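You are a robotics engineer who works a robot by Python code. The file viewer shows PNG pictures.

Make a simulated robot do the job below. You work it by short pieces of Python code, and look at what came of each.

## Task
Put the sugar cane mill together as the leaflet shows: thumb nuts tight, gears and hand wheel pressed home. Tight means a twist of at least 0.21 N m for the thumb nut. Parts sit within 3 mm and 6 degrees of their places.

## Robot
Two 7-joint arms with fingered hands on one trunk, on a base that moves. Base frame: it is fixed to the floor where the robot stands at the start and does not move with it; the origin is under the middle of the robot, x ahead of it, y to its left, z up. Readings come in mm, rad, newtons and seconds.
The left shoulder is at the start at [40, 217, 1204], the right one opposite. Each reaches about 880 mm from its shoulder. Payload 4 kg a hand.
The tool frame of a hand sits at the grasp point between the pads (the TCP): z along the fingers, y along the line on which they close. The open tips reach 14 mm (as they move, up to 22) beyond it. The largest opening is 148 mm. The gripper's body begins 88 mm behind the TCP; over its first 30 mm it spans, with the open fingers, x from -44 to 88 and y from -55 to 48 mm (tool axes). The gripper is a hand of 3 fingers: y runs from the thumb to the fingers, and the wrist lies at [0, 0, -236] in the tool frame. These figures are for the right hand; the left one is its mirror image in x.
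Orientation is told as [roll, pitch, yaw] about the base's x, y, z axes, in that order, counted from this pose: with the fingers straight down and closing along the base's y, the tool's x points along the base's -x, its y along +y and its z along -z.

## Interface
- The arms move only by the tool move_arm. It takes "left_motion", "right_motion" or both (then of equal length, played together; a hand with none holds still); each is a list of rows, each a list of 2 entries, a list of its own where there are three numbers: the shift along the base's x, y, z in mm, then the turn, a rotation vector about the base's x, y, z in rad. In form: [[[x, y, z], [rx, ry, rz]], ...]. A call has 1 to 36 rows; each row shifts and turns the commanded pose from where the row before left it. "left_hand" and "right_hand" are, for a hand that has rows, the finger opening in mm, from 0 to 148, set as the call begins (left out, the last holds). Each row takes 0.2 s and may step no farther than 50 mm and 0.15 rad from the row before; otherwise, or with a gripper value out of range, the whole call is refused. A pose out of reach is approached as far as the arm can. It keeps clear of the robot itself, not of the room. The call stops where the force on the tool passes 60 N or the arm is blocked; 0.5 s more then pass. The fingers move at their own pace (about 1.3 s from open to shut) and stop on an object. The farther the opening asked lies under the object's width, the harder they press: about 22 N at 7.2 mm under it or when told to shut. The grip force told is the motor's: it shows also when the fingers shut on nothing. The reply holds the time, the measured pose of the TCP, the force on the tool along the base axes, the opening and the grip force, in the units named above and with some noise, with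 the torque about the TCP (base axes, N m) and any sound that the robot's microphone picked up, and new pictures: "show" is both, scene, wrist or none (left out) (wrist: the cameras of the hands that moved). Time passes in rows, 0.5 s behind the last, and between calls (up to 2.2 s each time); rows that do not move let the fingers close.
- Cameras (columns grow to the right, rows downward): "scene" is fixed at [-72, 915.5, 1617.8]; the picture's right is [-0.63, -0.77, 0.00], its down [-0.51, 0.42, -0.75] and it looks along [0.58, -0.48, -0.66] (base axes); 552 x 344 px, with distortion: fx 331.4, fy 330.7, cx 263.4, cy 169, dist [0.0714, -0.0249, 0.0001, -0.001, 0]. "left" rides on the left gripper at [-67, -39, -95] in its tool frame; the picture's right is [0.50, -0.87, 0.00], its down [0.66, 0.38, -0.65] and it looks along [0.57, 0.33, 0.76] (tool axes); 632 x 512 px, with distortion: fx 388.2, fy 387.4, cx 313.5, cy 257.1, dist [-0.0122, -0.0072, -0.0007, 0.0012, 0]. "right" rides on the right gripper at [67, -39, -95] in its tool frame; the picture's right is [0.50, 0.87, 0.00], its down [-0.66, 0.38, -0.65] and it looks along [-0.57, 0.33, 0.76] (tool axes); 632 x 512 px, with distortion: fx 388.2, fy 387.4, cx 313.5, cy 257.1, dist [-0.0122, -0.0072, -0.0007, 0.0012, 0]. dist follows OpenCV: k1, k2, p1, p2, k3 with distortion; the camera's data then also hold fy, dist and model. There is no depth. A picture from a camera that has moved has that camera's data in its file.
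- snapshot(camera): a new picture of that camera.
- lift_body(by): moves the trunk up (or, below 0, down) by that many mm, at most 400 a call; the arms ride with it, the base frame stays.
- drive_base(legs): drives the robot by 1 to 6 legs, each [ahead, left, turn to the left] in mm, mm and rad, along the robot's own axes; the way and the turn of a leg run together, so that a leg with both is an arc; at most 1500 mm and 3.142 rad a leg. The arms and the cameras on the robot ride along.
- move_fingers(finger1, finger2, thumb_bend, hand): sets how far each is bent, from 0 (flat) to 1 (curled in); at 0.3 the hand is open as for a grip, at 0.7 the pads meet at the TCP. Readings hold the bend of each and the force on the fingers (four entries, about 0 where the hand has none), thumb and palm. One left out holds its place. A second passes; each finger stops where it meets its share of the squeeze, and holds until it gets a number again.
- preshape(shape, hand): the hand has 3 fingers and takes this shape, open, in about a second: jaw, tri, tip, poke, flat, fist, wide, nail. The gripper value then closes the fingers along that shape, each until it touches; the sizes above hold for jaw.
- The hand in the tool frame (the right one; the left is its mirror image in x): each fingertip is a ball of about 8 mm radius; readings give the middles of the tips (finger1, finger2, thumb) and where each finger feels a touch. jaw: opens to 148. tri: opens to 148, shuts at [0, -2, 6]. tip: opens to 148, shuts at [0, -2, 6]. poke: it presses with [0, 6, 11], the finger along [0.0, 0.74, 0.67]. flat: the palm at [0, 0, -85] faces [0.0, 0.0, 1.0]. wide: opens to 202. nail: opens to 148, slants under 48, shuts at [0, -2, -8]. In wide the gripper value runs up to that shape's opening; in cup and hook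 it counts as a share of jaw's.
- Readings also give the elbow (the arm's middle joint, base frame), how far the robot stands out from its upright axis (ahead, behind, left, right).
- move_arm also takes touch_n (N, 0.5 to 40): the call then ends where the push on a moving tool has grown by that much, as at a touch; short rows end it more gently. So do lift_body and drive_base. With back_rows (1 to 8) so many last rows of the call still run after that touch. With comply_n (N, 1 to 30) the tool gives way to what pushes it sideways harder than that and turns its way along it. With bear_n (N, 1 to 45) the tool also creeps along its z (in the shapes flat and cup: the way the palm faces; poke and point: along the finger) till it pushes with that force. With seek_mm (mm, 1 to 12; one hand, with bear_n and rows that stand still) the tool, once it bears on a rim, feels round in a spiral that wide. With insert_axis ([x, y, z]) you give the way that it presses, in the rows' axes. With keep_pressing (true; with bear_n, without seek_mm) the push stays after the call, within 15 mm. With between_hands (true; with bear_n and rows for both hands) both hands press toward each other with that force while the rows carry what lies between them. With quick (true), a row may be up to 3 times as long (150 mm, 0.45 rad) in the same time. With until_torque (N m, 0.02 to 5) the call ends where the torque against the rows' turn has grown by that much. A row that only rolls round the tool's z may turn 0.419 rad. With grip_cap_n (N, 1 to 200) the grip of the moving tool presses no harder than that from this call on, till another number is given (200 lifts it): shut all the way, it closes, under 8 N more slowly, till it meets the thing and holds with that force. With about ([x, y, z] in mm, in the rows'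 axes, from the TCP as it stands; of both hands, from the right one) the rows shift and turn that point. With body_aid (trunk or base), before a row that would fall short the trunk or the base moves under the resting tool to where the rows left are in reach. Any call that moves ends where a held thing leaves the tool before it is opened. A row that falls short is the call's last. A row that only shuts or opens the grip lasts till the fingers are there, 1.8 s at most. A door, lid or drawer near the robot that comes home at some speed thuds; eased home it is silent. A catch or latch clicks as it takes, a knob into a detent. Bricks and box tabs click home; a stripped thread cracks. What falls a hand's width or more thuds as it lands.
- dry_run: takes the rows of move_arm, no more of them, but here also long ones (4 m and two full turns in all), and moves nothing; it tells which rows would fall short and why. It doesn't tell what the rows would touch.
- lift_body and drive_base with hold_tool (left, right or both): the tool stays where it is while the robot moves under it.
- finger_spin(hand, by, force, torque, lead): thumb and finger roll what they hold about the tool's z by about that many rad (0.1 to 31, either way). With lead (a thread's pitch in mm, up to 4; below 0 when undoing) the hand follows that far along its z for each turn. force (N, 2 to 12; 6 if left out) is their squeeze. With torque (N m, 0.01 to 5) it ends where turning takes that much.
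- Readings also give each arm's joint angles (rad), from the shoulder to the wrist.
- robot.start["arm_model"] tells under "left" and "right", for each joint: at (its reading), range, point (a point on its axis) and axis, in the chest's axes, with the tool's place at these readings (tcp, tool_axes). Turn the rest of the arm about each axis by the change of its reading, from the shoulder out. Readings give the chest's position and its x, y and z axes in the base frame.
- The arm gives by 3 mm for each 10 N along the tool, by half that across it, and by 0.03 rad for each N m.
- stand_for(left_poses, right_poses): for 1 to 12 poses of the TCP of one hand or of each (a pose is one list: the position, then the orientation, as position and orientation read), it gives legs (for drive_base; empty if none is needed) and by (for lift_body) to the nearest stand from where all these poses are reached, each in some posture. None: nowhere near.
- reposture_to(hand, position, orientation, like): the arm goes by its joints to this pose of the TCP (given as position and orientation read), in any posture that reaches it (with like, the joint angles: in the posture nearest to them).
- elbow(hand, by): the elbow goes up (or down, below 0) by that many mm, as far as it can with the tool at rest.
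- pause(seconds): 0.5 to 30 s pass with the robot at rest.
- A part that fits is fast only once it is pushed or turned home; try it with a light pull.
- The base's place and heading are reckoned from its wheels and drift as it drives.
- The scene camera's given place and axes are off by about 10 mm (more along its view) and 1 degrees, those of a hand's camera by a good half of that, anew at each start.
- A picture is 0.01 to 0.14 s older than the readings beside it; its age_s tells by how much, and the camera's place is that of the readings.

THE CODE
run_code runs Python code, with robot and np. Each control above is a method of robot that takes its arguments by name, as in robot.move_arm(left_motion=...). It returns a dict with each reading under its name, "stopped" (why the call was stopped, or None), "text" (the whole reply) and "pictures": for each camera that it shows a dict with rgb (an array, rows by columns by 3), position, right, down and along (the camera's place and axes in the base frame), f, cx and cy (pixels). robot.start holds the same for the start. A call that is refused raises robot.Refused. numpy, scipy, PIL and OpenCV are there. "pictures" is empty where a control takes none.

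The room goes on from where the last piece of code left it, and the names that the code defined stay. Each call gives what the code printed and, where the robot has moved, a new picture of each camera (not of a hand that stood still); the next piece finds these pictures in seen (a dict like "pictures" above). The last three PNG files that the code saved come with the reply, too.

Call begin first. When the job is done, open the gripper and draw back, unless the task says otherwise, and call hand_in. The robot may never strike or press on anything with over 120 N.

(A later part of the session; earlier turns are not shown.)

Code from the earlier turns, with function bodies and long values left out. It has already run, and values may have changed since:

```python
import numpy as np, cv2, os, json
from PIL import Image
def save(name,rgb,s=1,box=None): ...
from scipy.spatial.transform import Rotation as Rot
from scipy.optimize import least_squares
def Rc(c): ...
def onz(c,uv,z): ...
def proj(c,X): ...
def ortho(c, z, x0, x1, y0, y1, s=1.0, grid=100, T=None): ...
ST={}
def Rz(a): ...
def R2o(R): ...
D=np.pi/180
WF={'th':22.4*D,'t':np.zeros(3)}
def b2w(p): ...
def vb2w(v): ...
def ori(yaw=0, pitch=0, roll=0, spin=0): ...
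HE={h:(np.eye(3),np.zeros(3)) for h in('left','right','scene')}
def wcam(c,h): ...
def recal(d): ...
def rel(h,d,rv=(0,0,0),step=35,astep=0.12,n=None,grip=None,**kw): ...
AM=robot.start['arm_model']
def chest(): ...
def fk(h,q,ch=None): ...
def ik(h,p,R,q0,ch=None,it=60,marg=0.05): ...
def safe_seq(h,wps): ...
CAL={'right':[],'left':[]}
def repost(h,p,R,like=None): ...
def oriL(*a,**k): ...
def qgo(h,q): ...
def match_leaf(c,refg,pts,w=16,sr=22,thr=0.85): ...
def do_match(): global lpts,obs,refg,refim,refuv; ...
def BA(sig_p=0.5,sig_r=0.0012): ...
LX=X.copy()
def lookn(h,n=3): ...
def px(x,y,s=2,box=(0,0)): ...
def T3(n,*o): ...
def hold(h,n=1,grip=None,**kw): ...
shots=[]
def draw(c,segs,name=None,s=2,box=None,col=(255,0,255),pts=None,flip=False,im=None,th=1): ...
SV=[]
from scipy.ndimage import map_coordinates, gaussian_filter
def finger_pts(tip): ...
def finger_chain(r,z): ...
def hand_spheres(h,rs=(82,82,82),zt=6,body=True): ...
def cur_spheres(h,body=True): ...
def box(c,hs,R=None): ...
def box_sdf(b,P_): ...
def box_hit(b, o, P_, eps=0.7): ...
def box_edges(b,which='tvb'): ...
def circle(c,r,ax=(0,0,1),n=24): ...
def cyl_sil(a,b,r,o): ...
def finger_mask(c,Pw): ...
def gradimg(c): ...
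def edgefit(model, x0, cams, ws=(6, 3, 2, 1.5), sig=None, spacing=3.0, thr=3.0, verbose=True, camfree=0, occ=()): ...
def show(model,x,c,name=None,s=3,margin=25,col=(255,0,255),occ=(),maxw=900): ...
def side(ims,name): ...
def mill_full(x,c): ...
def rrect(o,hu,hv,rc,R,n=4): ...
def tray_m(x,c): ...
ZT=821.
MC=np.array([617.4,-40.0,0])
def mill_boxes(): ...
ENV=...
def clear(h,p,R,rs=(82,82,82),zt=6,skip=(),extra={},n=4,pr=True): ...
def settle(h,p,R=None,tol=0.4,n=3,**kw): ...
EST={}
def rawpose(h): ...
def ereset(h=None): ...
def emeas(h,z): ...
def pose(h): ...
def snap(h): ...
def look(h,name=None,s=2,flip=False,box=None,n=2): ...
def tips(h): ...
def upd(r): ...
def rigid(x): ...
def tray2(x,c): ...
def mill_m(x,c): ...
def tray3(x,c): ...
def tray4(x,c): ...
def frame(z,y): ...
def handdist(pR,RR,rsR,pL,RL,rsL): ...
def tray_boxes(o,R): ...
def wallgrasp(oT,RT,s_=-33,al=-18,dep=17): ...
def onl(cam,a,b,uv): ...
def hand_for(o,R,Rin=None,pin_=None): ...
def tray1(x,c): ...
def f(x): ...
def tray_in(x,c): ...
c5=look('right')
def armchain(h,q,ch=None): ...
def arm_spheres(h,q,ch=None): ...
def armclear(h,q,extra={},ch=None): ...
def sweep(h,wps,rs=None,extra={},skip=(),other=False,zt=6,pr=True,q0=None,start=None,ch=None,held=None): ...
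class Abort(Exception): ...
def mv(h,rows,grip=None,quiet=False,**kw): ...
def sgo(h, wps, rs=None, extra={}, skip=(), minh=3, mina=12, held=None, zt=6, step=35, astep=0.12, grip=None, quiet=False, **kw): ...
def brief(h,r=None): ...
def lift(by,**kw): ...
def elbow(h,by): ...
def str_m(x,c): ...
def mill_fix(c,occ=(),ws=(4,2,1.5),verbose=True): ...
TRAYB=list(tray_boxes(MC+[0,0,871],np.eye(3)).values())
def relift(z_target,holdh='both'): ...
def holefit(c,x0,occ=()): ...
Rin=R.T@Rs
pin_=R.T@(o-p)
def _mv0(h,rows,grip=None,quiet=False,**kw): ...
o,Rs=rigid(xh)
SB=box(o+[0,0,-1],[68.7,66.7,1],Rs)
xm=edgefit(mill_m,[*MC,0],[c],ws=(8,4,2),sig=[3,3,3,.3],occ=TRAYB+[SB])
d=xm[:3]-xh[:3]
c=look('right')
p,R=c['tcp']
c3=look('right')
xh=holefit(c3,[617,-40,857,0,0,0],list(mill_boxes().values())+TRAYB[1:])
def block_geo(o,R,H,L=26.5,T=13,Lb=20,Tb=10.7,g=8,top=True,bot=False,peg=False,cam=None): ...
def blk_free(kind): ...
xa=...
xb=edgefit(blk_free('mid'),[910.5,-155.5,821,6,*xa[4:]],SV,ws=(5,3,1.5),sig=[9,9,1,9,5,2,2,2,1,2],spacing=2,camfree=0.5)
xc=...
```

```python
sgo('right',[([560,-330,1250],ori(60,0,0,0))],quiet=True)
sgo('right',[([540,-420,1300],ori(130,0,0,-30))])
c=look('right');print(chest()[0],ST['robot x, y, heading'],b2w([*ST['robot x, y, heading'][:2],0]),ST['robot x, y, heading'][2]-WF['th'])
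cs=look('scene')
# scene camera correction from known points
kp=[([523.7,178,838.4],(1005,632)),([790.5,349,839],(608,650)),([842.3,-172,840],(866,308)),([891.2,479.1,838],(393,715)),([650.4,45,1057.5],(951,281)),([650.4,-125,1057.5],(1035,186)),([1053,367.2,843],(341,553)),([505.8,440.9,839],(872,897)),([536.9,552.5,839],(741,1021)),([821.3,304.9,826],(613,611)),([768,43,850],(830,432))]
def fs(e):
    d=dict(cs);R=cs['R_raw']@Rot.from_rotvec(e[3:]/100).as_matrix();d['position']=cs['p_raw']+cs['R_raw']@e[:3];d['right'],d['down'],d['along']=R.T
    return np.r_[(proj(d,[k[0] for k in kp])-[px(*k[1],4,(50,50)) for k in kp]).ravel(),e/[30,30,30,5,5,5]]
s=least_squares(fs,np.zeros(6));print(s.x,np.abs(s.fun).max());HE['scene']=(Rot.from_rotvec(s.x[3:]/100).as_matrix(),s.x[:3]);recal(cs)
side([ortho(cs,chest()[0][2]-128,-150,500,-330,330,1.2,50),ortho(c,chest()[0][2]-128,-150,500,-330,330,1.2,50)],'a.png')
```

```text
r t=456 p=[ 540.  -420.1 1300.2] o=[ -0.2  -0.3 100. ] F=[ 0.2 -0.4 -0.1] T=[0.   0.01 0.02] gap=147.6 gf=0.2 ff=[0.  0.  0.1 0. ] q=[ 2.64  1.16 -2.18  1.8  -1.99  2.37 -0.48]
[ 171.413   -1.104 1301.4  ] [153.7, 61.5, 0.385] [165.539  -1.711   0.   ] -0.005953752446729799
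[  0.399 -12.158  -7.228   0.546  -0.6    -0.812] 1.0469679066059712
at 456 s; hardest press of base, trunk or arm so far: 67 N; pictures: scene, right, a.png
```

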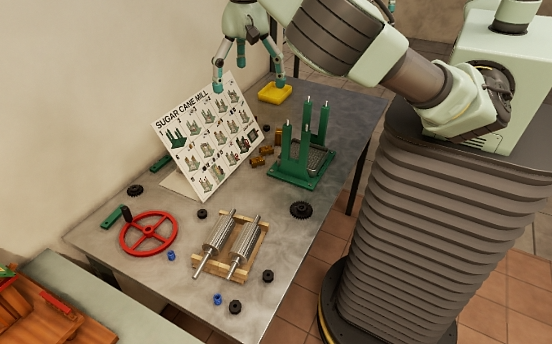

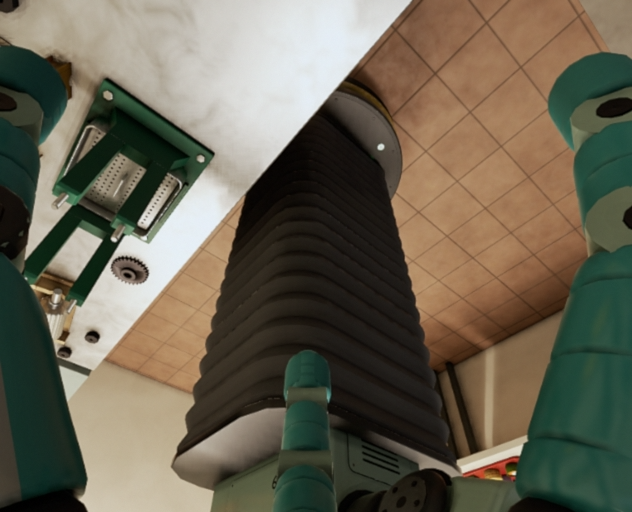

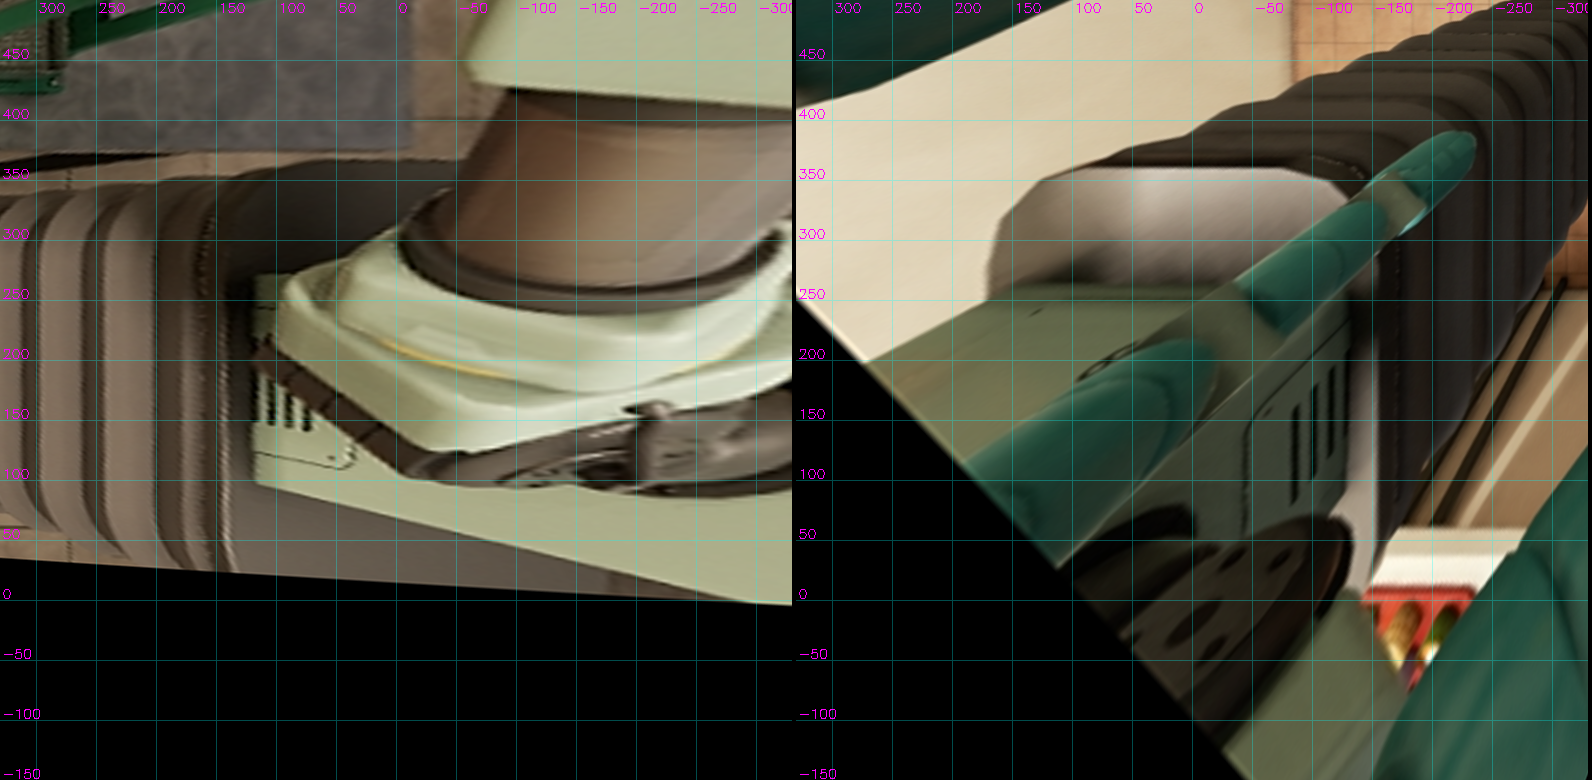

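```python
c0=wcam(robot.start['pictures']['right'],'right')
print('legs',onz(c0,(128,14),0),onz(c0,(511,72),0),onz(c0,(546,74),0))
for n,uv in dict(tFR=(388,100),tBR=(271,72),post=(271,70),leg=(349,214),shelf1=(252,8),shelf2=(229,0)).items(): print(n,onz(cs,uv,821 if n!='leg' else 0).round())
BL=dict(L=26,T=13.4,Lb=20,Tb=10.7,g=8.3)
HB=dict(low=24,mid=58,top=24)
def blk(kind):
    def m(x,c):
        o,R=rigid(x);return block_geo(o,R,HB[kind],**BL,top=kind!='top',bot=kind!='low')
    return m
FLAT=[9,9,.3,.001,.001,15]
x2=edgefit(blk('low'),[1062,1,821,0,0,62],[SV[0],SV[1]],ws=(6,3,1.5),sig=FLAT,spacing=2)
x1=edgefit(blk('low'),[1002,-169,821,0,0,-74],SV+[c5],ws=(4,2,1.5),sig=FLAT,spacing=2,camfree=.4)
side([show(blk('low'),x2,SV[0],s=6,margin=10),show(blk('low'),x2,SV[1],s=6,margin=10),show(blk('low'),x1,SV[1],s=4,margin=10)],'a.png')
```

```text
legs [ 506.123 -645.34    -0.   ] [498.584 577.987   0.   ] [486.923 695.727   0.   ]
tFR [ 449. -683.  821.]
tBR [1092. -688.  821.]
post [1104. -711.  821.]
leg [ 487. -651.    0.]
shelf1 [ 1780. -1659.   821.]
shelf2 [ 2068. -1756.   821.]
fit [1063.1    -4.26  820.97   -0.      0.     64.51] n/med px [(176, 0.24), (166, 0.76)]
fit [1005.34 -168.73  820.27    0.      0.    -74.15] n/med px [(182, 0.27), (178, 0.35), (179, 0.26), (179, 0.36)]
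cam shifts [[0.0, -1.4, 3.2], [0.0, -3.5, 2.1], [-0.0, -0.0, 1.4], [-0.0, 0.8, -0.0]]
at 456 s; hardest press of base, trunk or arm so far: 67 N; pictures: a.png
```

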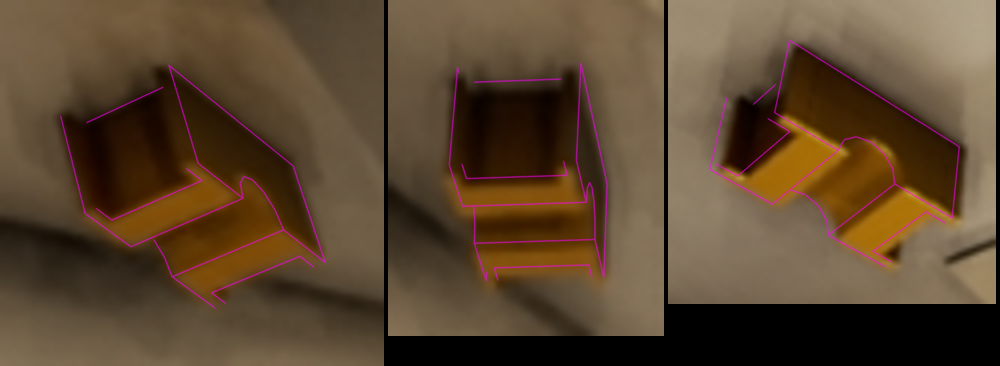

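```python
ENV['table']=box([780,-38,ZT-20],[331,647,20]);ENV['plate']=box(MC+[0,0,828],[90,120,7]);ENV['tray']=box(MC+[0,0,853],[75,73,20]);ENV['tab']=box(MC+[0,0,870],[3,20,10])
ENV['shelfpost']=box([1100,-715,1000],[25,25,1000])
def chest_at(u,v,hd,z): return np.array([u,v,z])+Rz(hd*D)@[5,0,0],Rz(hd*D)
def ik_multi(h,p,R,ch,n=24,extra={},seed=0,branch=1):
    rng=np.random.default_rng(seed);rg=np.array(AM[h]['range']);out=[]
    for i in range(n):
        q0=np.array([rng.uniform(0,2.2),rng.uniform(0,1.8),rng.uniform(-2.4,0),rng.uniform(.4,1.8),rng.uniform(-2.6,0),branch*rng.uniform(.5,2.4),rng.uniform(-2.5,2.5)])
        q,e1,e2=ik(h,p,R,q0,ch,it=40,marg=0.08)
        if e1<1.5 and e2<.01 and q[5]*branch>0: out.append((armclear(h,q,extra,ch),q.round(2).tolist()))
    return sorted(out,key=lambda a:-a[0][0])
def blockgrasp(x,tilt=0,flip=False,zc=11.5,rf=23,lean=0,along=0):
    # thumb on one face, two fingers on the other; tilt about the face normal (deg)
    o,Rb=rigid(x);y=Rb[:,1]*(-1 if flip else 1);z=-Rb[:,2]*np.cos(tilt*D)+Rb[:,0]*np.sin(tilt*D);Rg=frame(z,y)
    yc=rf/2-8-13.4
    return o+Rb@[along,0,zc]-Rg[:,1]*yc-Rg[:,2]*6,Rg,(rf,rf,-yc+21.4)
ch=chest_at(260,-400,90,1130)
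LOW1=np.array([1003,-169,821,0,0,-74.]);LOW2=np.array([1062.5,-3,821,0,0,64.5]);MID1=np.array([756.4,-116.1,821,0,0,-71.]);MID2=np.array([911.3,-155.3,821,0,0,4.])
def bbox(x,kind): o,R=rigid(x);return box(o+R@[0,0,HB[kind]/2],[26,13.4,HB[kind]/2],R)
PARTS=dict(low1=bbox(LOW1,'low'),low2=bbox(LOW2,'low'),mid1=bbox(MID1,'mid'),mid2=bbox(MID2,'mid'),nut4=box([842,-172,831],[15,15,10]))
for nm,x,tilts in(('low1',LOW1,(0,-15)),('low2',LOW2,(30,40,48))):
  for tl in tilts:
    for fl in(False,True):
        p,R,rs=blockgrasp(x,tl,fl,rf=14 if tl>20 else 23,zc=13);ex={k:v for k,v in PARTS.items() if k!=nm}
        print(nm,tl,fl,p.round(),R[:,2],end=' ');clear('right',p,R,np.array(rs)+6,extra=ex);print('    ',ik_multi('right',p,R,ch,12,ex)[:2])
```

```text
low1 0 False [1013. -166.  840.] [ 0.  0. -1.] [(4.5, 'table', 'th'), (10.3, 'leaf', 'wrist'), (14.5, 'mid2', 'th'), (15.6, 'stand', 'f1')]
     [((3.4, 'leaf', 22), [-0.7, 2.12, -0.85, 1.18, -0.18, 0.93, 2.92]), ((3.4, 'leaf', 22), [0.74, 1.73, -1.18, 1.18, -1.7, 1.46, -2.85])]
low1 0 True [ 993. -172.  840.] [ 0.  0. -1.] [(4.5, 'table', 'th'), (5.3, 'leaf', 'wrist'), (9.4, 'mid2', 'f2'), (25.0, 'stand', 'f2')]
     [((-1.7, 'leaf', 22), [2.33, 1.85, -2.19, 1.3, -2.45, 2.0, 0.14]), ((-1.7, 'leaf', 22), [1.16, 1.76, -1.48, 1.3, -1.86, 1.53, 0.36])]
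low1 -15 False [1013. -168.  840.] [-0.071  0.249 -0.966] [(-2.0, 'table', 'f2'), (21.7, 'stand', 'f1'), (22.0, 'mid2', 'th'), (25.2, 'wall', 'wrist')]
     [((18.4, 'wall', 22), [-0.12, 1.93, -1.04, 1.18, -0.41, 0.94, 2.92]), ((18.3, 'wall', 22), [2.77, 2.03, -2.13, 1.18, -2.78, 2.21, 2.9])]
low1 -15 True [ 994. -173.  840.] [-0.071  0.249 -0.966] [(-2.0, 'table', 'f1'), (13.4, 'mid2', 'f2'), (31.6, 'wall', 'cam'), (32.0, 'stand', 'f2')]
     [((37.4, 'wall', 22), [1.04, 1.87, -1.54, 1.3, -1.37, 1.19, 0.23]), ((37.3, 'wall', 22), [2.26, 1.97, -2.03, 1.3, -2.24, 1.84, 0.1])]
low2 30 False [1048.    0.  839.] [ 0.215  0.451 -0.866] [(-13.2, 'leaf', 'wrist'), (-4.2, 'table', 'f1'), (0.8, 'stand', 'f1'), (4.9, 'wall', 'th')]
     [((-20.0, 'leaf', 22), [-0.09, 1.39, 0.12, 1.08, -2.03, 1.16, 1.19]), ((-20.7, 'leaf', 19), [0.48, 1.55, -0.79, 1.08, -1.64, 0.9, 1.26])]
low2 30 True [1074.  -12.  839.] [ 0.215  0.451 -0.866] [(-4.2, 'table', 'f2'), (-3.1, 'wall', 'f1'), (9.4, 'leaf', 'wrist'), (15.5, 'stand', 'th')]
     [((2.5, 'leaf', 22), [0.29, 1.09, 0.51, 0.94, -2.76, 1.63, -2.43]), ((2.5, 'leaf', 22), [0.18, 1.19, 0.36, 0.94, -2.49, 1.48, -2.29])]
low2 40 False [1048.   -0.  839.] [ 0.277  0.58  -0.766] [(-8.8, 'leaf', 'wrist'), (-7.1, 'table', 'f1'), (-3.0, 'stand', 'f1'), (5.8, 'wall', 'th')]
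     [((-15.7, 'leaf', 22), [-0.28, 1.2, 0.53, 1.23, -2.24, 1.12, 1.19]), ((-15.8, 'leaf', 22), [0.64, 1.65, -1.17, 1.23, -1.42, 0.47, 1.42])]
low2 40 True [1074.  -13.  839.] [ 0.277  0.58  -0.766] [(-7.1, 'table', 'f2'), (1.5, 'wall', 'f1'), (14.1, 'stand', 'th'), (16.9, 'leaf', 'wrist')]
     [((10.0, 'leaf', 22), [1.03, 1.62, -1.52, 1.1, -1.26, 0.54, -1.97]), ((9.9, 'leaf', 22), [0.15, 0.97, 0.77, 1.11, -2.76, 1.53, -2.44])]
low2 48 False [1048.   -1.  838.] [ 0.32   0.671 -0.669] [(-10.8, 'table', 'f1'), (-7.1, 'stand', 'f1'), (6.4, 'leaf', 'wrist'), (6.5, 'wall', 'th')]
     [((-0.4, 'leaf', 22), [0.51, 1.68, -1.19, 1.31, -1.23, 0.14, 1.47]), ((-0.5, 'leaf', 22), [1.16, 1.68, -1.72, 1.31, -1.5, 0.24, 1.59])]
low2 48 True [1074.  -13.  838.] [ 0.32   0.671 -0.669] [(-10.8, 'table', 'f2'), (4.1, 'wall', 'f1'), (12.6, 'stand', 'th'), (15.1, 'prop2', 'th')]
     [((24.4, 'leaf', 22), [-0.29, 1.76, -0.66, 1.19, 0.62, 0.22, 2.92]), ((24.4, 'leaf', 22), [-0.05, 0.96, 0.79, 1.19, -2.51, 1.27, -2.31])]
at 456 s; hardest press of base, trunk or arm so far: 67 N; pictures: none, as the robot has not moved
```

```python
sgo('left',[([470,260,1300],oriL(30))],quiet=True)
sgo('right',[([520,-330,1300],ori(30))],quiet=True)
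def basepose():
    x,y,th=ST['robot x, y, heading'];p=b2w([x,y,0]);return p[0],p[1],(th-WF['th'])/D
def colupd():
    u,v,hd=basepose();ENV['column']=box([u,v,(chest()[0][2]-125)/2],[205,165,(chest()[0][2]-125)/2],Rz(hd*D))
def drive(legs,**kw):
    r=upd(robot.drive_base(legs=[[float(a) for a in l] for l in legs],**kw));ereset();colupd();print('base',np.round(basepose(),1),r['stopped'],[l for l in r['text'].split('\n') if any(k in l for k in('bump','leant','sound','heard'))]);return r
def drive_to(u,v,hd=None,**kw):
    u0,v0,h0=basepose()
    if hd is not None and abs(hd-h0)>0.7: drive([[0,0,(hd-h0)*D]],**kw);u0,v0,h0=basepose()
    d=Rz(-h0*D)@[u-u0,v-v0,0]
    if np.linalg.norm(d)>3: drive([[d[0],d[1],0]],**kw)
drive_to(150,-150);drive_to(150,-150,90);drive_to(200,-390)
brief('right');brief('left');print(ST['stands out'])
```

```text
base [ 153.2 -151.     0.1] None []
base [ 151.2 -148.1   88. ] None []
base [ 206.  -388.4   88.1] None []
r t=470 p=[ 541.8  -43.5 1300.4] o=[  0.    0.2 118.7] F=[0.3 0.6 0.2] T=[-0.01 -0.02 -0.04] gap=147.6 gf=0.1 ff=[0.1 0.  0.1 0.1] q=[ 2.4   1.08 -1.81  2.   -1.9   2.38  1.1 ]
l t=470 p=[ -51.6  -80.5 1300.3] o=[   0.1   -0.1 -121. ] F=[0.1 0.9 0.8] T=[ 0.01 -0.02  0.  ] gap=127.6 gf=0.1 ff=[0. 0. 0. 0.] q=[ 2.49  1.01 -1.79  2.21 -1.6   2.16  1.52]
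[412.0, 276.0, 578.0, 597.0]
at 470 s; hardest press of base, trunk or arm so far: 67 N; pictures: scene, right, left
```

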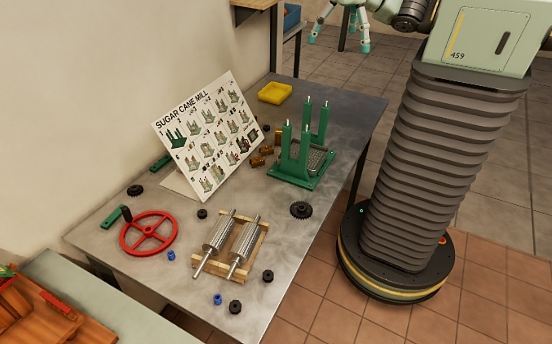

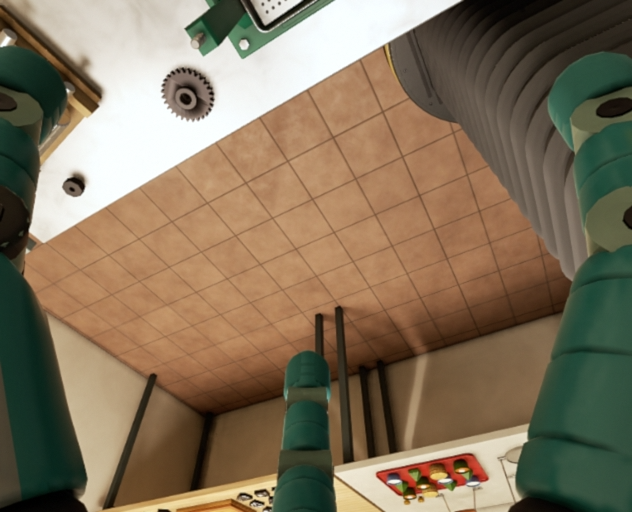

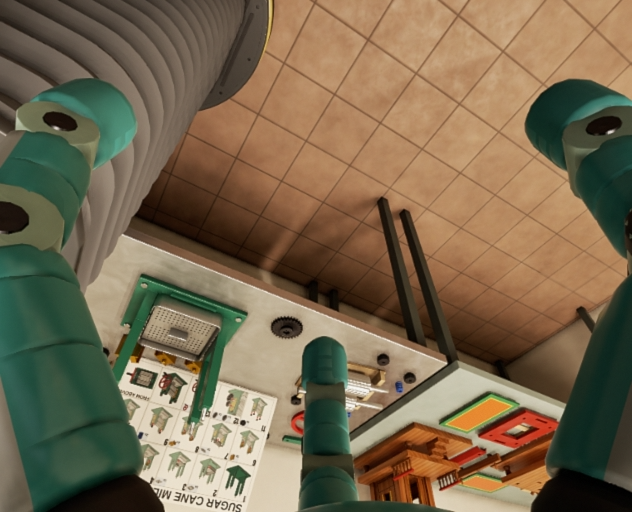

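```python
def reloc(cams,sr=40,apply=True):
    ob=[match_leaf(c,refg,lpts,sr=sr,thr=0.8) for c in cams]
    piv=np.array([800,0,0.])
    def T(z,c,e=np.zeros(6)):
        d=dict(c);Rr=Rz(z[3]/100);R=Rr@Rc(c)@Rot.from_rotvec(e[3:]*0.0012).as_matrix();d['position']=Rr@(c['position']-piv)+piv+z[:3]+e[:3]*0.6;d['right'],d['down'],d['along']=R.T;return d
    def res(z):
        r=[z[4:],[z[2]/0.5]]
        for i,(c,o) in enumerate(zip(cams,ob)):
            if len(o)>8: k=sorted(o);r.append(((proj(T(z,c,z[4+6*i:10+6*i]),LX[k])-np.array([o[j] for j in k]))/0.4).ravel())
        return np.concatenate(r)
    s=least_squares(res,np.zeros(4+6*len(cams)),loss='soft_l1');z=s.x
    print('reloc n',[len(o) for o in ob],'shift',z[:3].round(1),'rot deg %.2f'%(z[3]/100/D),'med',np.median(np.abs(s.fun)).round(2),'view dev',np.abs(z[4:]).max().round(1))
    if apply and min(len(o) for o in ob)>20:
        a=z[3]/100;d=piv-Rz(a)@piv+[z[0],z[1],0];shiftW(a,d,cams)
    return z
def shiftW(a,d,cams=()):
    WF['th']-=a;WF['t']=WF['t']-Rz(WF['th'])@d
    for h in EST: EST[h]['p']=Rz(a)@EST[h]['p']+d
    for c in cams:
        c['p_raw']=Rz(a)@c['p_raw']+d;c['R_raw']=Rz(a)@c['R_raw'];c['tcp']=(Rz(a)@c['tcp'][0]+d,Rz(a)@c['tcp'][1]);recal(c)
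    colupd()
cams=[]
sgo('right',[([680,-150,1220],ori(60)),([720,-130,1170],ori(40,0,0,-30))],quiet=True);cams.append(look('right'))
sgo('right',[([680,0,1180],ori(15,5,0,-30))],quiet=True);cams.append(look('right'))
reloc(cams);reloc(cams,12)
print(edgefit(mill_m,[*MC,0],cams,ws=(4,2,1.5),sig=[3,3,3,.5]),basepose())
```

```text
hand (157.9, 'stud1-1', 'f2', 1.0) arm (246.0, 'wall', 8) other 444 
  hand (99.3, 'stud1-1', 'f1', 1.0) arm (246.3, 'wall', 8) other 510 
right hand would fall short: row 1, 2 (row 1: joint 1, 6 at its end (1 is at the shoulder); short by 29.0 mm and 0.14 rad; another posture of the arm reaches the last pose; with body_aid the robot looks for a place from which the rows are in reach)
Traceback (most recent call last):
  File "code89", line 24, in <module>
    sgo('right',[([680,-150,1220],ori(60)),([720,-130,1170],ori(40,0,0,-30))],quiet=True);cams.append(look('right'))
    ~~~^^^^^^^^^^^^^^^^^^^^^^^^^^^^^^^^^^^^^^^^^^^^^^^^^^^^^^^^^^^^^^^^^^^^^^^^^^^^^^^^^^
  File "code70", line 50, in sgo
    sweep(h,wps,rs,extra,skip,True,zt,held=held);print(t);raise Abort('path not clear')
                                                          ^^^^^^^^^^^^^^^^^^^^^^^^^^^^^
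Abort: path not clear
at 470 s; hardest press of base, trunk or arm so far: 67 N; pictures: scene
```

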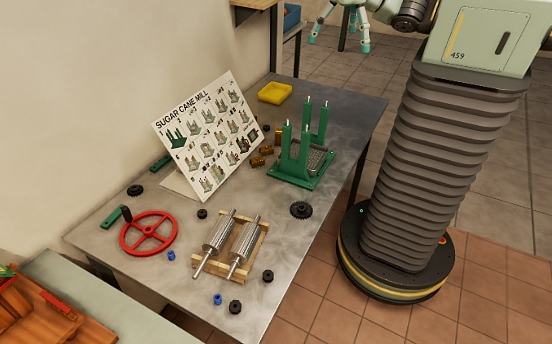

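```python
def margin(h,q):
    rg=np.array(AM[h]['range']);q=np.array(q);return float(np.minimum(q-rg[:,0],rg[:,1]-q).min())
def postures(h,p,R,n=30,extra={},ch=None,top=5,pr=True):
    q0=np.array(ST[h+'_joint angles']);out=[]
    for cl,q in ik_multi(h,p,R,ch,n,extra):
        sc=min(margin(h,q),0.6)*3+min(cl[0],80)/40-0.25*np.linalg.norm(np.array(q)-q0)+min(q[5],0.9)
        out.append((round(sc,2),cl,round(margin(h,q),2),q,armchain(h,q,ch)[0][3].round().tolist()))
    out.sort(key=lambda a:-a[0])
    if pr:
        for o in out[:top]: print(o)
    return out
def jclear(h,qa,qb,extra={},held=None,n=20):
    S_=cur_spheres(h);best=(1e9,);ab=(1e9,)
    if held is not None: S_=np.vstack([S_,np.c_[held,np.full(len(held),6)]])
    for t in np.linspace(0,1,n+1):
        q=np.array(qa)+(np.array(qb)-qa)*t;p,R=fk(h,q);Pw=S_[:,:3]@R.T+p
        for k,b in {**ENV,**extra}.items(): best=min(best,(round(float((box_sdf(b,Pw)-S_[:,3]).min()),1),k,round(t,2)))
        ab=min(ab,armclear(h,q,extra))
    return best,ab
def jgo(h,q,p=None,R=None,hops=1,extra={},held=None,minc=40):
    q0=np.array(ST[h+'_joint angles']);b,a=jclear(h,q0,q,extra,held);print('jclear',b,a)
    if b[0]<minc or a[0]<minc: raise Abort('joint path not clear')
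    for k in range(1,hops+1):
        qk=q0+(np.array(q)-q0)*k/hops
        if k==hops and p is not None: r=repost(h,p,R,qk)
        else: r=qgo(h,qk)
        ereset(h)
        if r['stopped'] or 'leant' in r['text']: raise Abort('stopped')
pv,Rv=np.array([730,-150,1180.]),ori(40,0,0,-30)
ps=postures('right',pv,Rv,extra=PARTS)
```

```text
(np.float64(3.69), (252.7, 'wall', 8), 0.44, [1.2, 1.8, -0.88, 2.07, -2.18, 2.3, 2.43], [782.0, -415.0, 1340.0])
(np.float64(3.69), (250.0, 'wall', 8), 0.42, [1.45, 1.76, -1.06, 2.07, -2.3, 2.44, 2.35], [785.0, -407.0, 1320.0])
(np.float64(3.65), (255.7, 'wall', 8), 0.44, [1.04, 1.83, -0.77, 2.07, -2.09, 2.2, 2.48], [779.0, -418.0, 1356.0])
(np.float64(3.64), (249.7, 'wall', 8), 0.4, [1.49, 1.76, -1.1, 2.07, -2.32, 2.46, 2.34], [785.0, -407.0, 1317.0])
(np.float64(3.61), (249.6, 'wall', 8), 0.39, [1.51, 1.75, -1.11, 2.07, -2.32, 2.47, 2.33], [786.0, -403.0, 1316.0])
at 470 s; hardest press of base, trunk or arm so far: 67 N; pictures: none, as the robot has not moved
```

```python
jgo('right',ps[0][3],pv,Rv)
cams=[look('right')]
sgo('right',[([700,-20,1180],ori(35,0,0,-30))]);cams.append(look('right'))
reloc(cams);reloc(cams,12)
print(edgefit(mill_m,[*MC,0],cams,ws=(4,2,1.5),sig=[3,3,3,.5]),basepose())
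```

```text
jclear (105.5, 'stud1-1', np.float64(1.0)) (246.0, 'wall', 8)
r t=474 p=[ 729.9 -148.7 1180.3] o=[0.1 0.  9.7] F=[-0.5  0.1 -0.4] T=[-0.01 -0.02 -0.02] gap=147.6 gf=0.2 ff=[0.1 0.  0.  0.1] q=[ 1.13  1.82 -0.82  2.07 -2.14  2.26  2.44]
r t=476 p=[ 699.4  -20.2 1180.5] o=[-0.3 -0.1  5.5] F=[-0.6  0.1  0. ] T=[-0.01  0.02  0.05] gap=147.6 gf=0.1 ff=[0.1 0.  0.1 0. ] q=[ 1.33  1.35 -0.89  1.82 -2.67  2.72  2.32]
reloc n [102, 108] shift [-6.1 17.   0.1] rot deg 1.71 med 0.14 view dev 1.6
reloc n [129, 109] shift [ 0.1 -0.   0.1] rot deg 0.00 med 0.09 view dev 1.6
fit [616.76 -41.67   3.69  -0.72] n/med px [(93, 0.47), (109, 0.29)]
[616.759 -41.674   3.69   -0.723] (np.float64(211.78531910092238), np.float64(-388.965947407919), np.float64(89.77761962809696))
at 476 s; hardest press of base, trunk or arm so far: 67 N; pictures: scene, right
```

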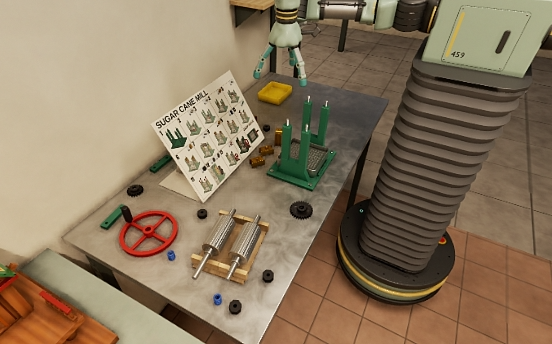

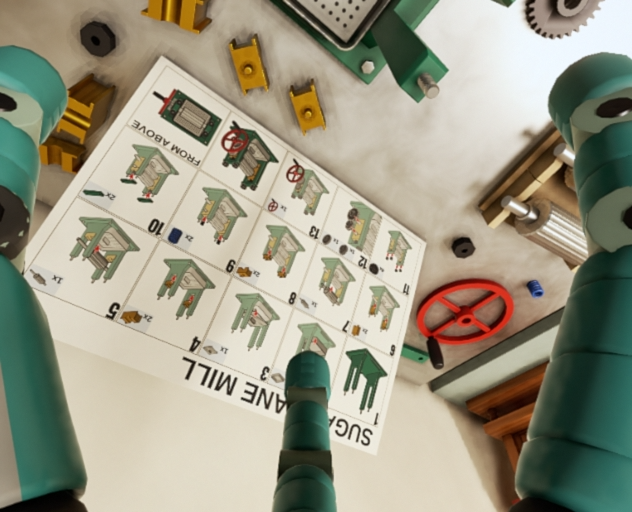

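```python
drive_to(256,-392)
cams=[look('right')]
sgo('right',[([760,-160,1170],ori(40,0,0,-30))],quiet=True);cams.append(look('right'))
reloc(cams);print(basepose())
sgo('right',[([860,-330,1060],ori(50,0,0,-30))],extra=PARTS)
relift(1150,'right');colupd();brief('right')
c=look('right');reloc([c],12,False)
```

```text
base [ 250.8 -388.    89.8] None []
reloc n [117, 118] shift [ 1.4  0.3 -0. ] rot deg -0.06 med 0.11 view dev 0.8
(np.float64(251.6137634411468), np.float64(-386.98618564049923), np.float64(89.71417004512557))
r t=483 p=[ 859.4 -329.8 1059.3] o=[-0.4  0.1 19.9] F=[ 0.2 -0.1  0.5] T=[-0.02 -0.02 -0.02] gap=147.6 gf=0.0 ff=[0.1 0.1 0.  0. ] q=[ 1.42  2.35 -1.58  2.07 -2.05  1.7   1.99]
chest [ 256. -388. 1149.] [-321.0, 185.0] None
r t=486 p=[ 858.4 -330.3 1057.5] o=[-0.3  0.  19.9] F=[-0.1 -0.7  0.5] T=[-0.01 -0.02  0.03] gap=147.6 gf=0.2 ff=[0.  0.1 0.1 0. ] q=[ 1.14  2.42 -1.08  1.96 -1.87  2.    1.77]
reloc n [11] shift [-1.9 -2.5  0.2] rot deg -0.17 med 0.25 view dev 1.6
at 486 s; hardest press of base, trunk or arm so far: 67 N; pictures: scene, right, left
```

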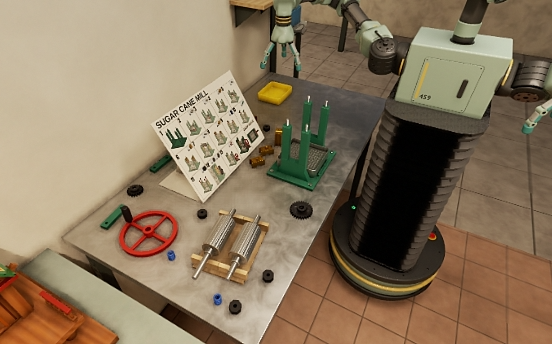

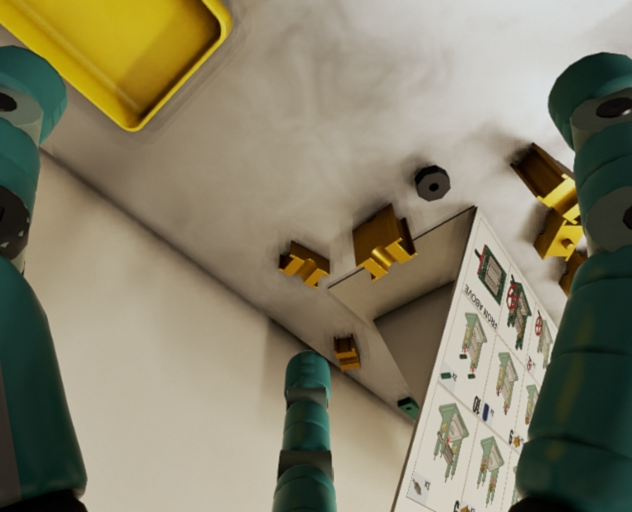

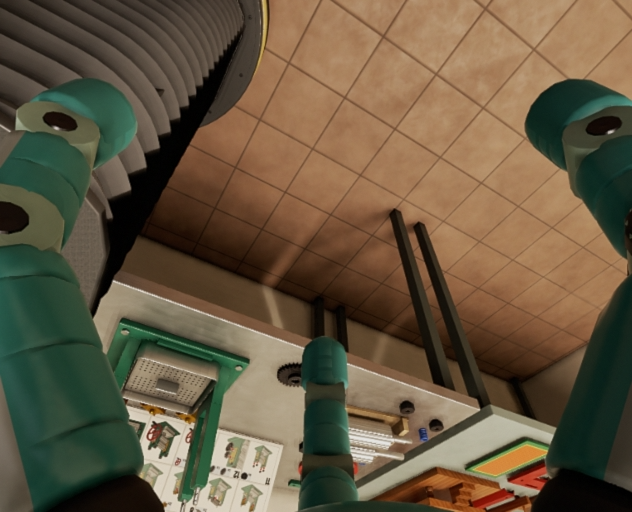

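```python
LOW1=edgefit(blk('low'),LOW1,[c],ws=(5,3,1.5),sig=FLAT,spacing=2)
MID2=edgefit(blk('mid'),MID2,[c],ws=(5,3,1.5),sig=FLAT,spacing=2)
LOW2=edgefit(blk('low'),LOW2,[c],ws=(5,3,1.5),sig=FLAT,spacing=2)
side([show(blk('low'),LOW1,c,s=6,margin=10),show(blk('mid'),MID2,c,s=5,margin=10),show(blk('low'),LOW2,c,s=6,margin=10)],'a.png')
PARTS.update(low1=bbox(LOW1,'low'),low2=bbox(LOW2,'low'),mid2=bbox(MID2,'mid'))
def exc(*n): return {k:v for k,v in PARTS.items() if k not in n}
for tl in(-8,):
  for fl in(False,True):
    p,R,rs=blockgrasp(LOW1,tl,fl,rf=22,zc=14);print(tl,fl,p.round(),(R2o(R)/D).round(),rs)
    wps=[(p+[0,-70,90],R),(p+[0,0,40],R),(p,R)]
    sweep('right',wps,(35,)*3,exc('low1'));print(sweep.q,safe_seq('right',wps))
```

```text
fit [1004.03 -170.19  820.97    0.      0.    -73.64] n/med px [(175, 0.43)]
fit [ 915.4  -151.61  814.75   -0.      0.      3.1 ] n/med px [(216, 0.33)]
fit [1065.46   -5.06  820.99   -0.      0.     65.78] n/med px [(175, 0.26)]
-8 False [1014. -168.  841.] [  0.   8. -74.] (22, 22, 31.799999999999997)
  hand (31.5, 'wall', 'wrist', 1.0) arm (24.5, 'wall', 22)  
  hand (12.9, 'leaf', 'cam', 1.0) arm (24.4, 'wall', 22)  
  hand (1.3, 'table', 'f2', 1.0) arm (24.4, 'wall', 22)  
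[ 2.699  1.965 -2.256  1.149 -2.671  2.098  3.002] every row is in reach
-8 True [ 994. -174.  841.] [ -0.  -8. 106.] (22, 22, 31.799999999999997)
  hand (33.9, 'wall', 'cam', 1.0) arm (44.5, 'wall', 22)  
  hand (17.4, 'mid2', 'f2', 1.0) arm (38.3, 'leaf', 22)  
  hand (1.3, 'table', 'f1', 1.0) arm (33.3, 'leaf', 22)  
[ 1.275  1.814 -1.666  1.282 -1.651  1.344  0.293] every row is in reach
at 486 s; hardest press of base, trunk or arm so far: 67 N; pictures: scene, a.png
```

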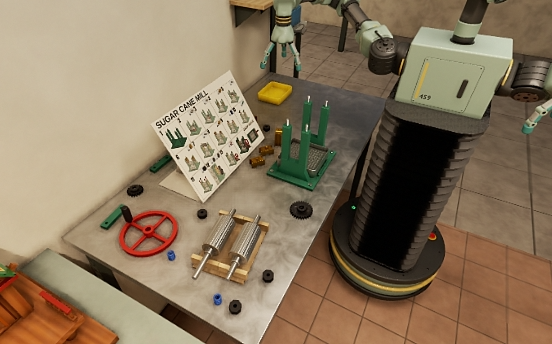

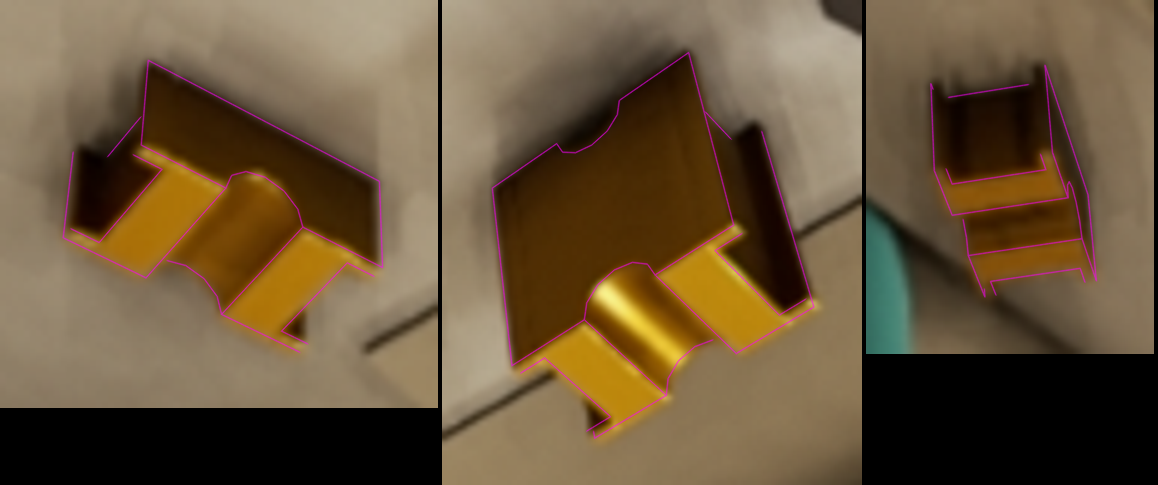

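```python
def edgefit(model,x0,cams,ws=(6,3,2,1.5),sig=None,spacing=3.0,thr=3.0,verbose=True,camfree=0,occ=()):
    x=np.array(x0,float);x00=x.copy();nx=len(x);dv=np.zeros((len(cams),3))
    sig=np.full(nx,100.) if sig is None else np.array(sig,float);fr=np.where(sig>0.02)[0];nf=len(fr)
    def cc(i,dv): d=dict(cams[i]);d['position']=cams[i]['position']+dv[i]*camfree;return d
    for w in ws:
        data=[]
        for i in range(len(cams)):
            gradimg(cams[i]);c=cc(i,dv);sg,oc=model(x,c);sg=np.array(sg)
            L=np.linalg.norm(sg[:,1]-sg[:,0],axis=1);I=[];T=[]
            for k,l in enumerate(L):
                n=max(1,min(25,int(l/spacing)));I+=[k]*n;T+=list((np.arange(n)+.5)/n*(0.9 if n>1 else 1)+(0.05 if n>1 else 0))
            I=np.array(I);T=np.array(T)[:,None];Pw=sg[I,0]*(1-T)+sg[I,1]*T;dirs=(sg[I,1]-sg[I,0])/(L[I,None]+1e-9)
            uv=proj(c,Pw);tg=proj(c,Pw+dirs*.5)-uv;tl=np.linalg.norm(tg,axis=1);nr=np.c_[-tg[:,1],tg[:,0]]/(tl[:,None]+1e-9)
            ok=(uv[:,0]>8)&(uv[:,0]<c['rgb'].shape[1]-8)&(uv[:,1]>8)&(uv[:,1]<c['rgb'].shape[0]-8)&(tl>0.08)
            for b in list(oc)+list(occ): ok&=~box_hit(b,c['position'],Pw)
            ok&=~finger_mask(cams[i],Pw)
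            I,T,uv,nr=I[ok],T[ok],uv[ok],nr[ok]
            if len(I)==0: data.append(None);continue
            s=np.arange(-w-1,w+1.01,0.25);prof=0
            for off in(-1,0,1):
                q=uv[:,None,:]+s[None,:,None]*nr[:,None,:]+off*np.c_[nr[:,1],-nr[:,0]][:,None,:]
                prof=prof+np.stack([map_coordinates(c['G'][...,ch],[q[...,1],q[...,0]],order=1) for ch in range(3)],-1)/3
            g=np.linalg.norm(prof[:,4:]-prof[:,:-4],axis=2);ss=s[2:-2]
            pk=np.zeros_like(g,bool);pk[:,1:-1]=(g[:,1:-1]>=g[:,:-2])&(g[:,1:-1]>=g[:,2:])&(g[:,1:-1]>thr)
            sc=np.where(pk,np.sqrt(g)*np.exp(-.5*(ss/(w*.7))**2),0);j=sc.argmax(1);ar=np.arange(len(j));good=sc[ar,j]>0;j=np.clip(j,1,g.shape[1]-2)
            a,b_,d_=g[ar,j-1],g[ar,j],g[ar,j+1];off=ss[j]+.25*np.clip(.5*(a-d_)/(a-2*b_+d_-1e-9),-1,1)
            data.append((I[good],T[good],(uv+off[:,None]*nr)[good],nr[good],np.minimum(1,b_[good]/12)**.5))
        fs_=max(1.2,w/1.5)
        def res(z,split=False):
            r=[];d_v=z[nf:].reshape(-1,3) if camfree else dv;xx=x.copy();xx[fr]=x00[fr]+z[:nf]
            for i,dt in enumerate(data):
                if dt is None or len(dt[0])==0: continue
                c=cc(i,d_v);sg=np.array(model(xx,c)[0]);I,T,uv,nr,wt=dt
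                r.append(((proj(c,sg[I,0]*(1-T)+sg[I,1]*T)-uv)*nr).sum(1)*wt/0.5)
            if split: return r
            r=np.concatenate(r) if r else np.zeros(0);r=np.sign(r)*fs_*np.sqrt(np.log1p((r/fs_)**2))
            return np.concatenate([r,z[:nf]/sig[fr]*3]+([z[nf:]*3] if camfree else []))
        z0=(x-x00)[fr];s_=least_squares(res,np.r_[z0,dv.ravel()] if camfree else z0,max_nfev=15,method='lm' if False else 'trf',diff_step=None,x_scale=1.0,tr_solver='exact')
        x[fr]=x00[fr]+s_.x[:nf]
        if camfree: dv=s_.x[nf:].reshape(-1,3)
    edgefit.stat=[(len(r),round(float(np.median(np.abs(r)))*.5,2)) for r in res(s_.x,True)]
    if verbose:
        print('fit',x.round(2),'n/med px',edgefit.stat)
        if camfree: print('cam shifts',(dv*camfree).round(1).tolist())
    edgefit.dv=dv*camfree
    return x
FLAT=[9,9,.01,.001,.001,15]
MID2=edgefit(blk('mid'),[911.3,-155.3,821,0,0,4.],[c],ws=(5,3,1.5),sig=FLAT,spacing=2);PARTS['mid2']=bbox(MID2,'mid')
p,R,rs=blockgrasp(LOW1,-5,True,rf=22,zc=13)
sgo('right',[(p+[0,-70,100],R),(p+[0,-5,55],R)],rs=(60,)*3,extra=exc('low1'),grip=100,minh=0)
c=look('right');LOW1=edgefit(blk('low'),LOW1,[c],ws=(8,4,2),sig=FLAT,spacing=1.5);show(blk('low'),LOW1,c,'a.png',s=4)
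```

```text
fit [ 912.97 -156.22  821.      0.      0.      4.2 ] n/med px [(217, 0.34)]
r t=489 p=[ 945.  -272.   979.8] o=[ 0.2 -3.3 77.5] F=[0.8 0.2 0.4] T=[ 0.03 -0.01 -0.04] gap=100.1 gf=0.1 ff=[0.  0.  0.  0.1] q=[ 1.14  2.18 -1.29  1.66 -1.83  1.7   0.77]
   ['the right forearm leant on something, up to 23 N']
Traceback (most recent call last):
  File "code94", line 51, in <module>
    sgo('right',[(p+[0,-70,100],R),(p+[0,-5,55],R)],rs=(60,)*3,extra=exc('low1'),grip=100,minh=0)
    ~~~^^^^^^^^^^^^^^^^^^^^^^^^^^^^^^^^^^^^^^^^^^^^^^^^^^^^^^^^^^^^^^^^^^^^^^^^^^^^^^^^^^^^^^^^^^
  File "code70", line 59, in sgo
    r=go(h,*wk,step,astep,grip,quiet=True,**kw);grip=None
  File "code5", line 55, in go
    return mv(h,plan(h,[(p,R)],step,astep),grip,**kw)
  File "code70", line 44, in mv
    raise Abort('contact or out of reach')
Abort: contact or out of reach
at 489 s; hardest press of base, trunk or arm so far: 67 N; pictures: scene, right
```

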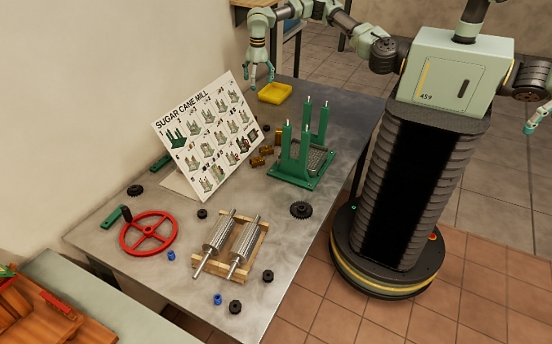

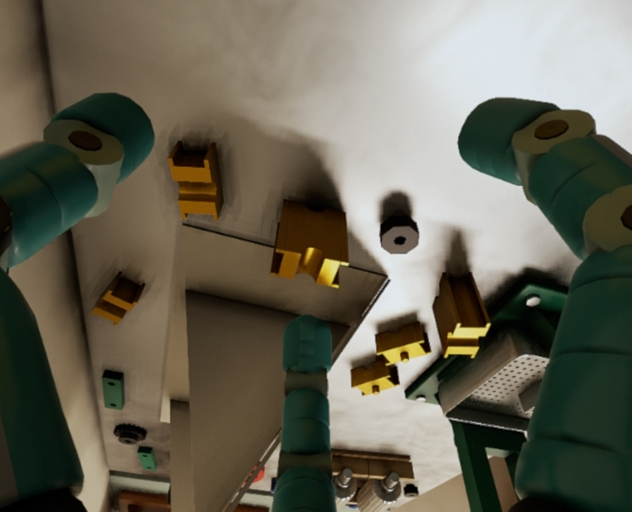

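```python
print(armchain('right',ST['right_joint angles'])[0].round(),b2w(ST['right_elbow']))
csn=look('scene')
a=np.array(Image.fromarray(csn['rgb']).crop((200,0,380,120)).resize((900,600),Image.BICUBIC))
b=np.array(Image.fromarray(shots[0]['rgb']).crop((440,180,632,380)).resize((768,800),Image.BICUBIC))
side([a,b],'a.png')
c1=CAL['left'][3];a=np.array(Image.fromarray(c1['rgb']).crop((60,250,260,460)).resize((800,840),Image.BICUBIC))
b=np.array(Image.fromarray(robot.start['pictures']['scene']['rgb']).crop((200,0,380,120)).resize((900,600),Image.BICUBIC))
side([a,b],'b.png');print(shots[0]['position'],c1['position'])
```

```text
[[ 401. -355. 1152.]
 [ 471. -355. 1152.]
 [ 561. -412. 1178.]
 [ 788. -520. 1236.]
 [ 856. -455. 1234.]
 [ 945. -290. 1216.]
 [ 946. -287. 1161.]
 [ 947. -276.  981.]] [ 785.595 -516.705 1234.4  ]
[ 557.617  172.037 1366.366] [ 615.383  443.623 1238.66 ]
at 489 s; hardest press of base, trunk or arm so far: 67 N; pictures: a.png, b.png
```

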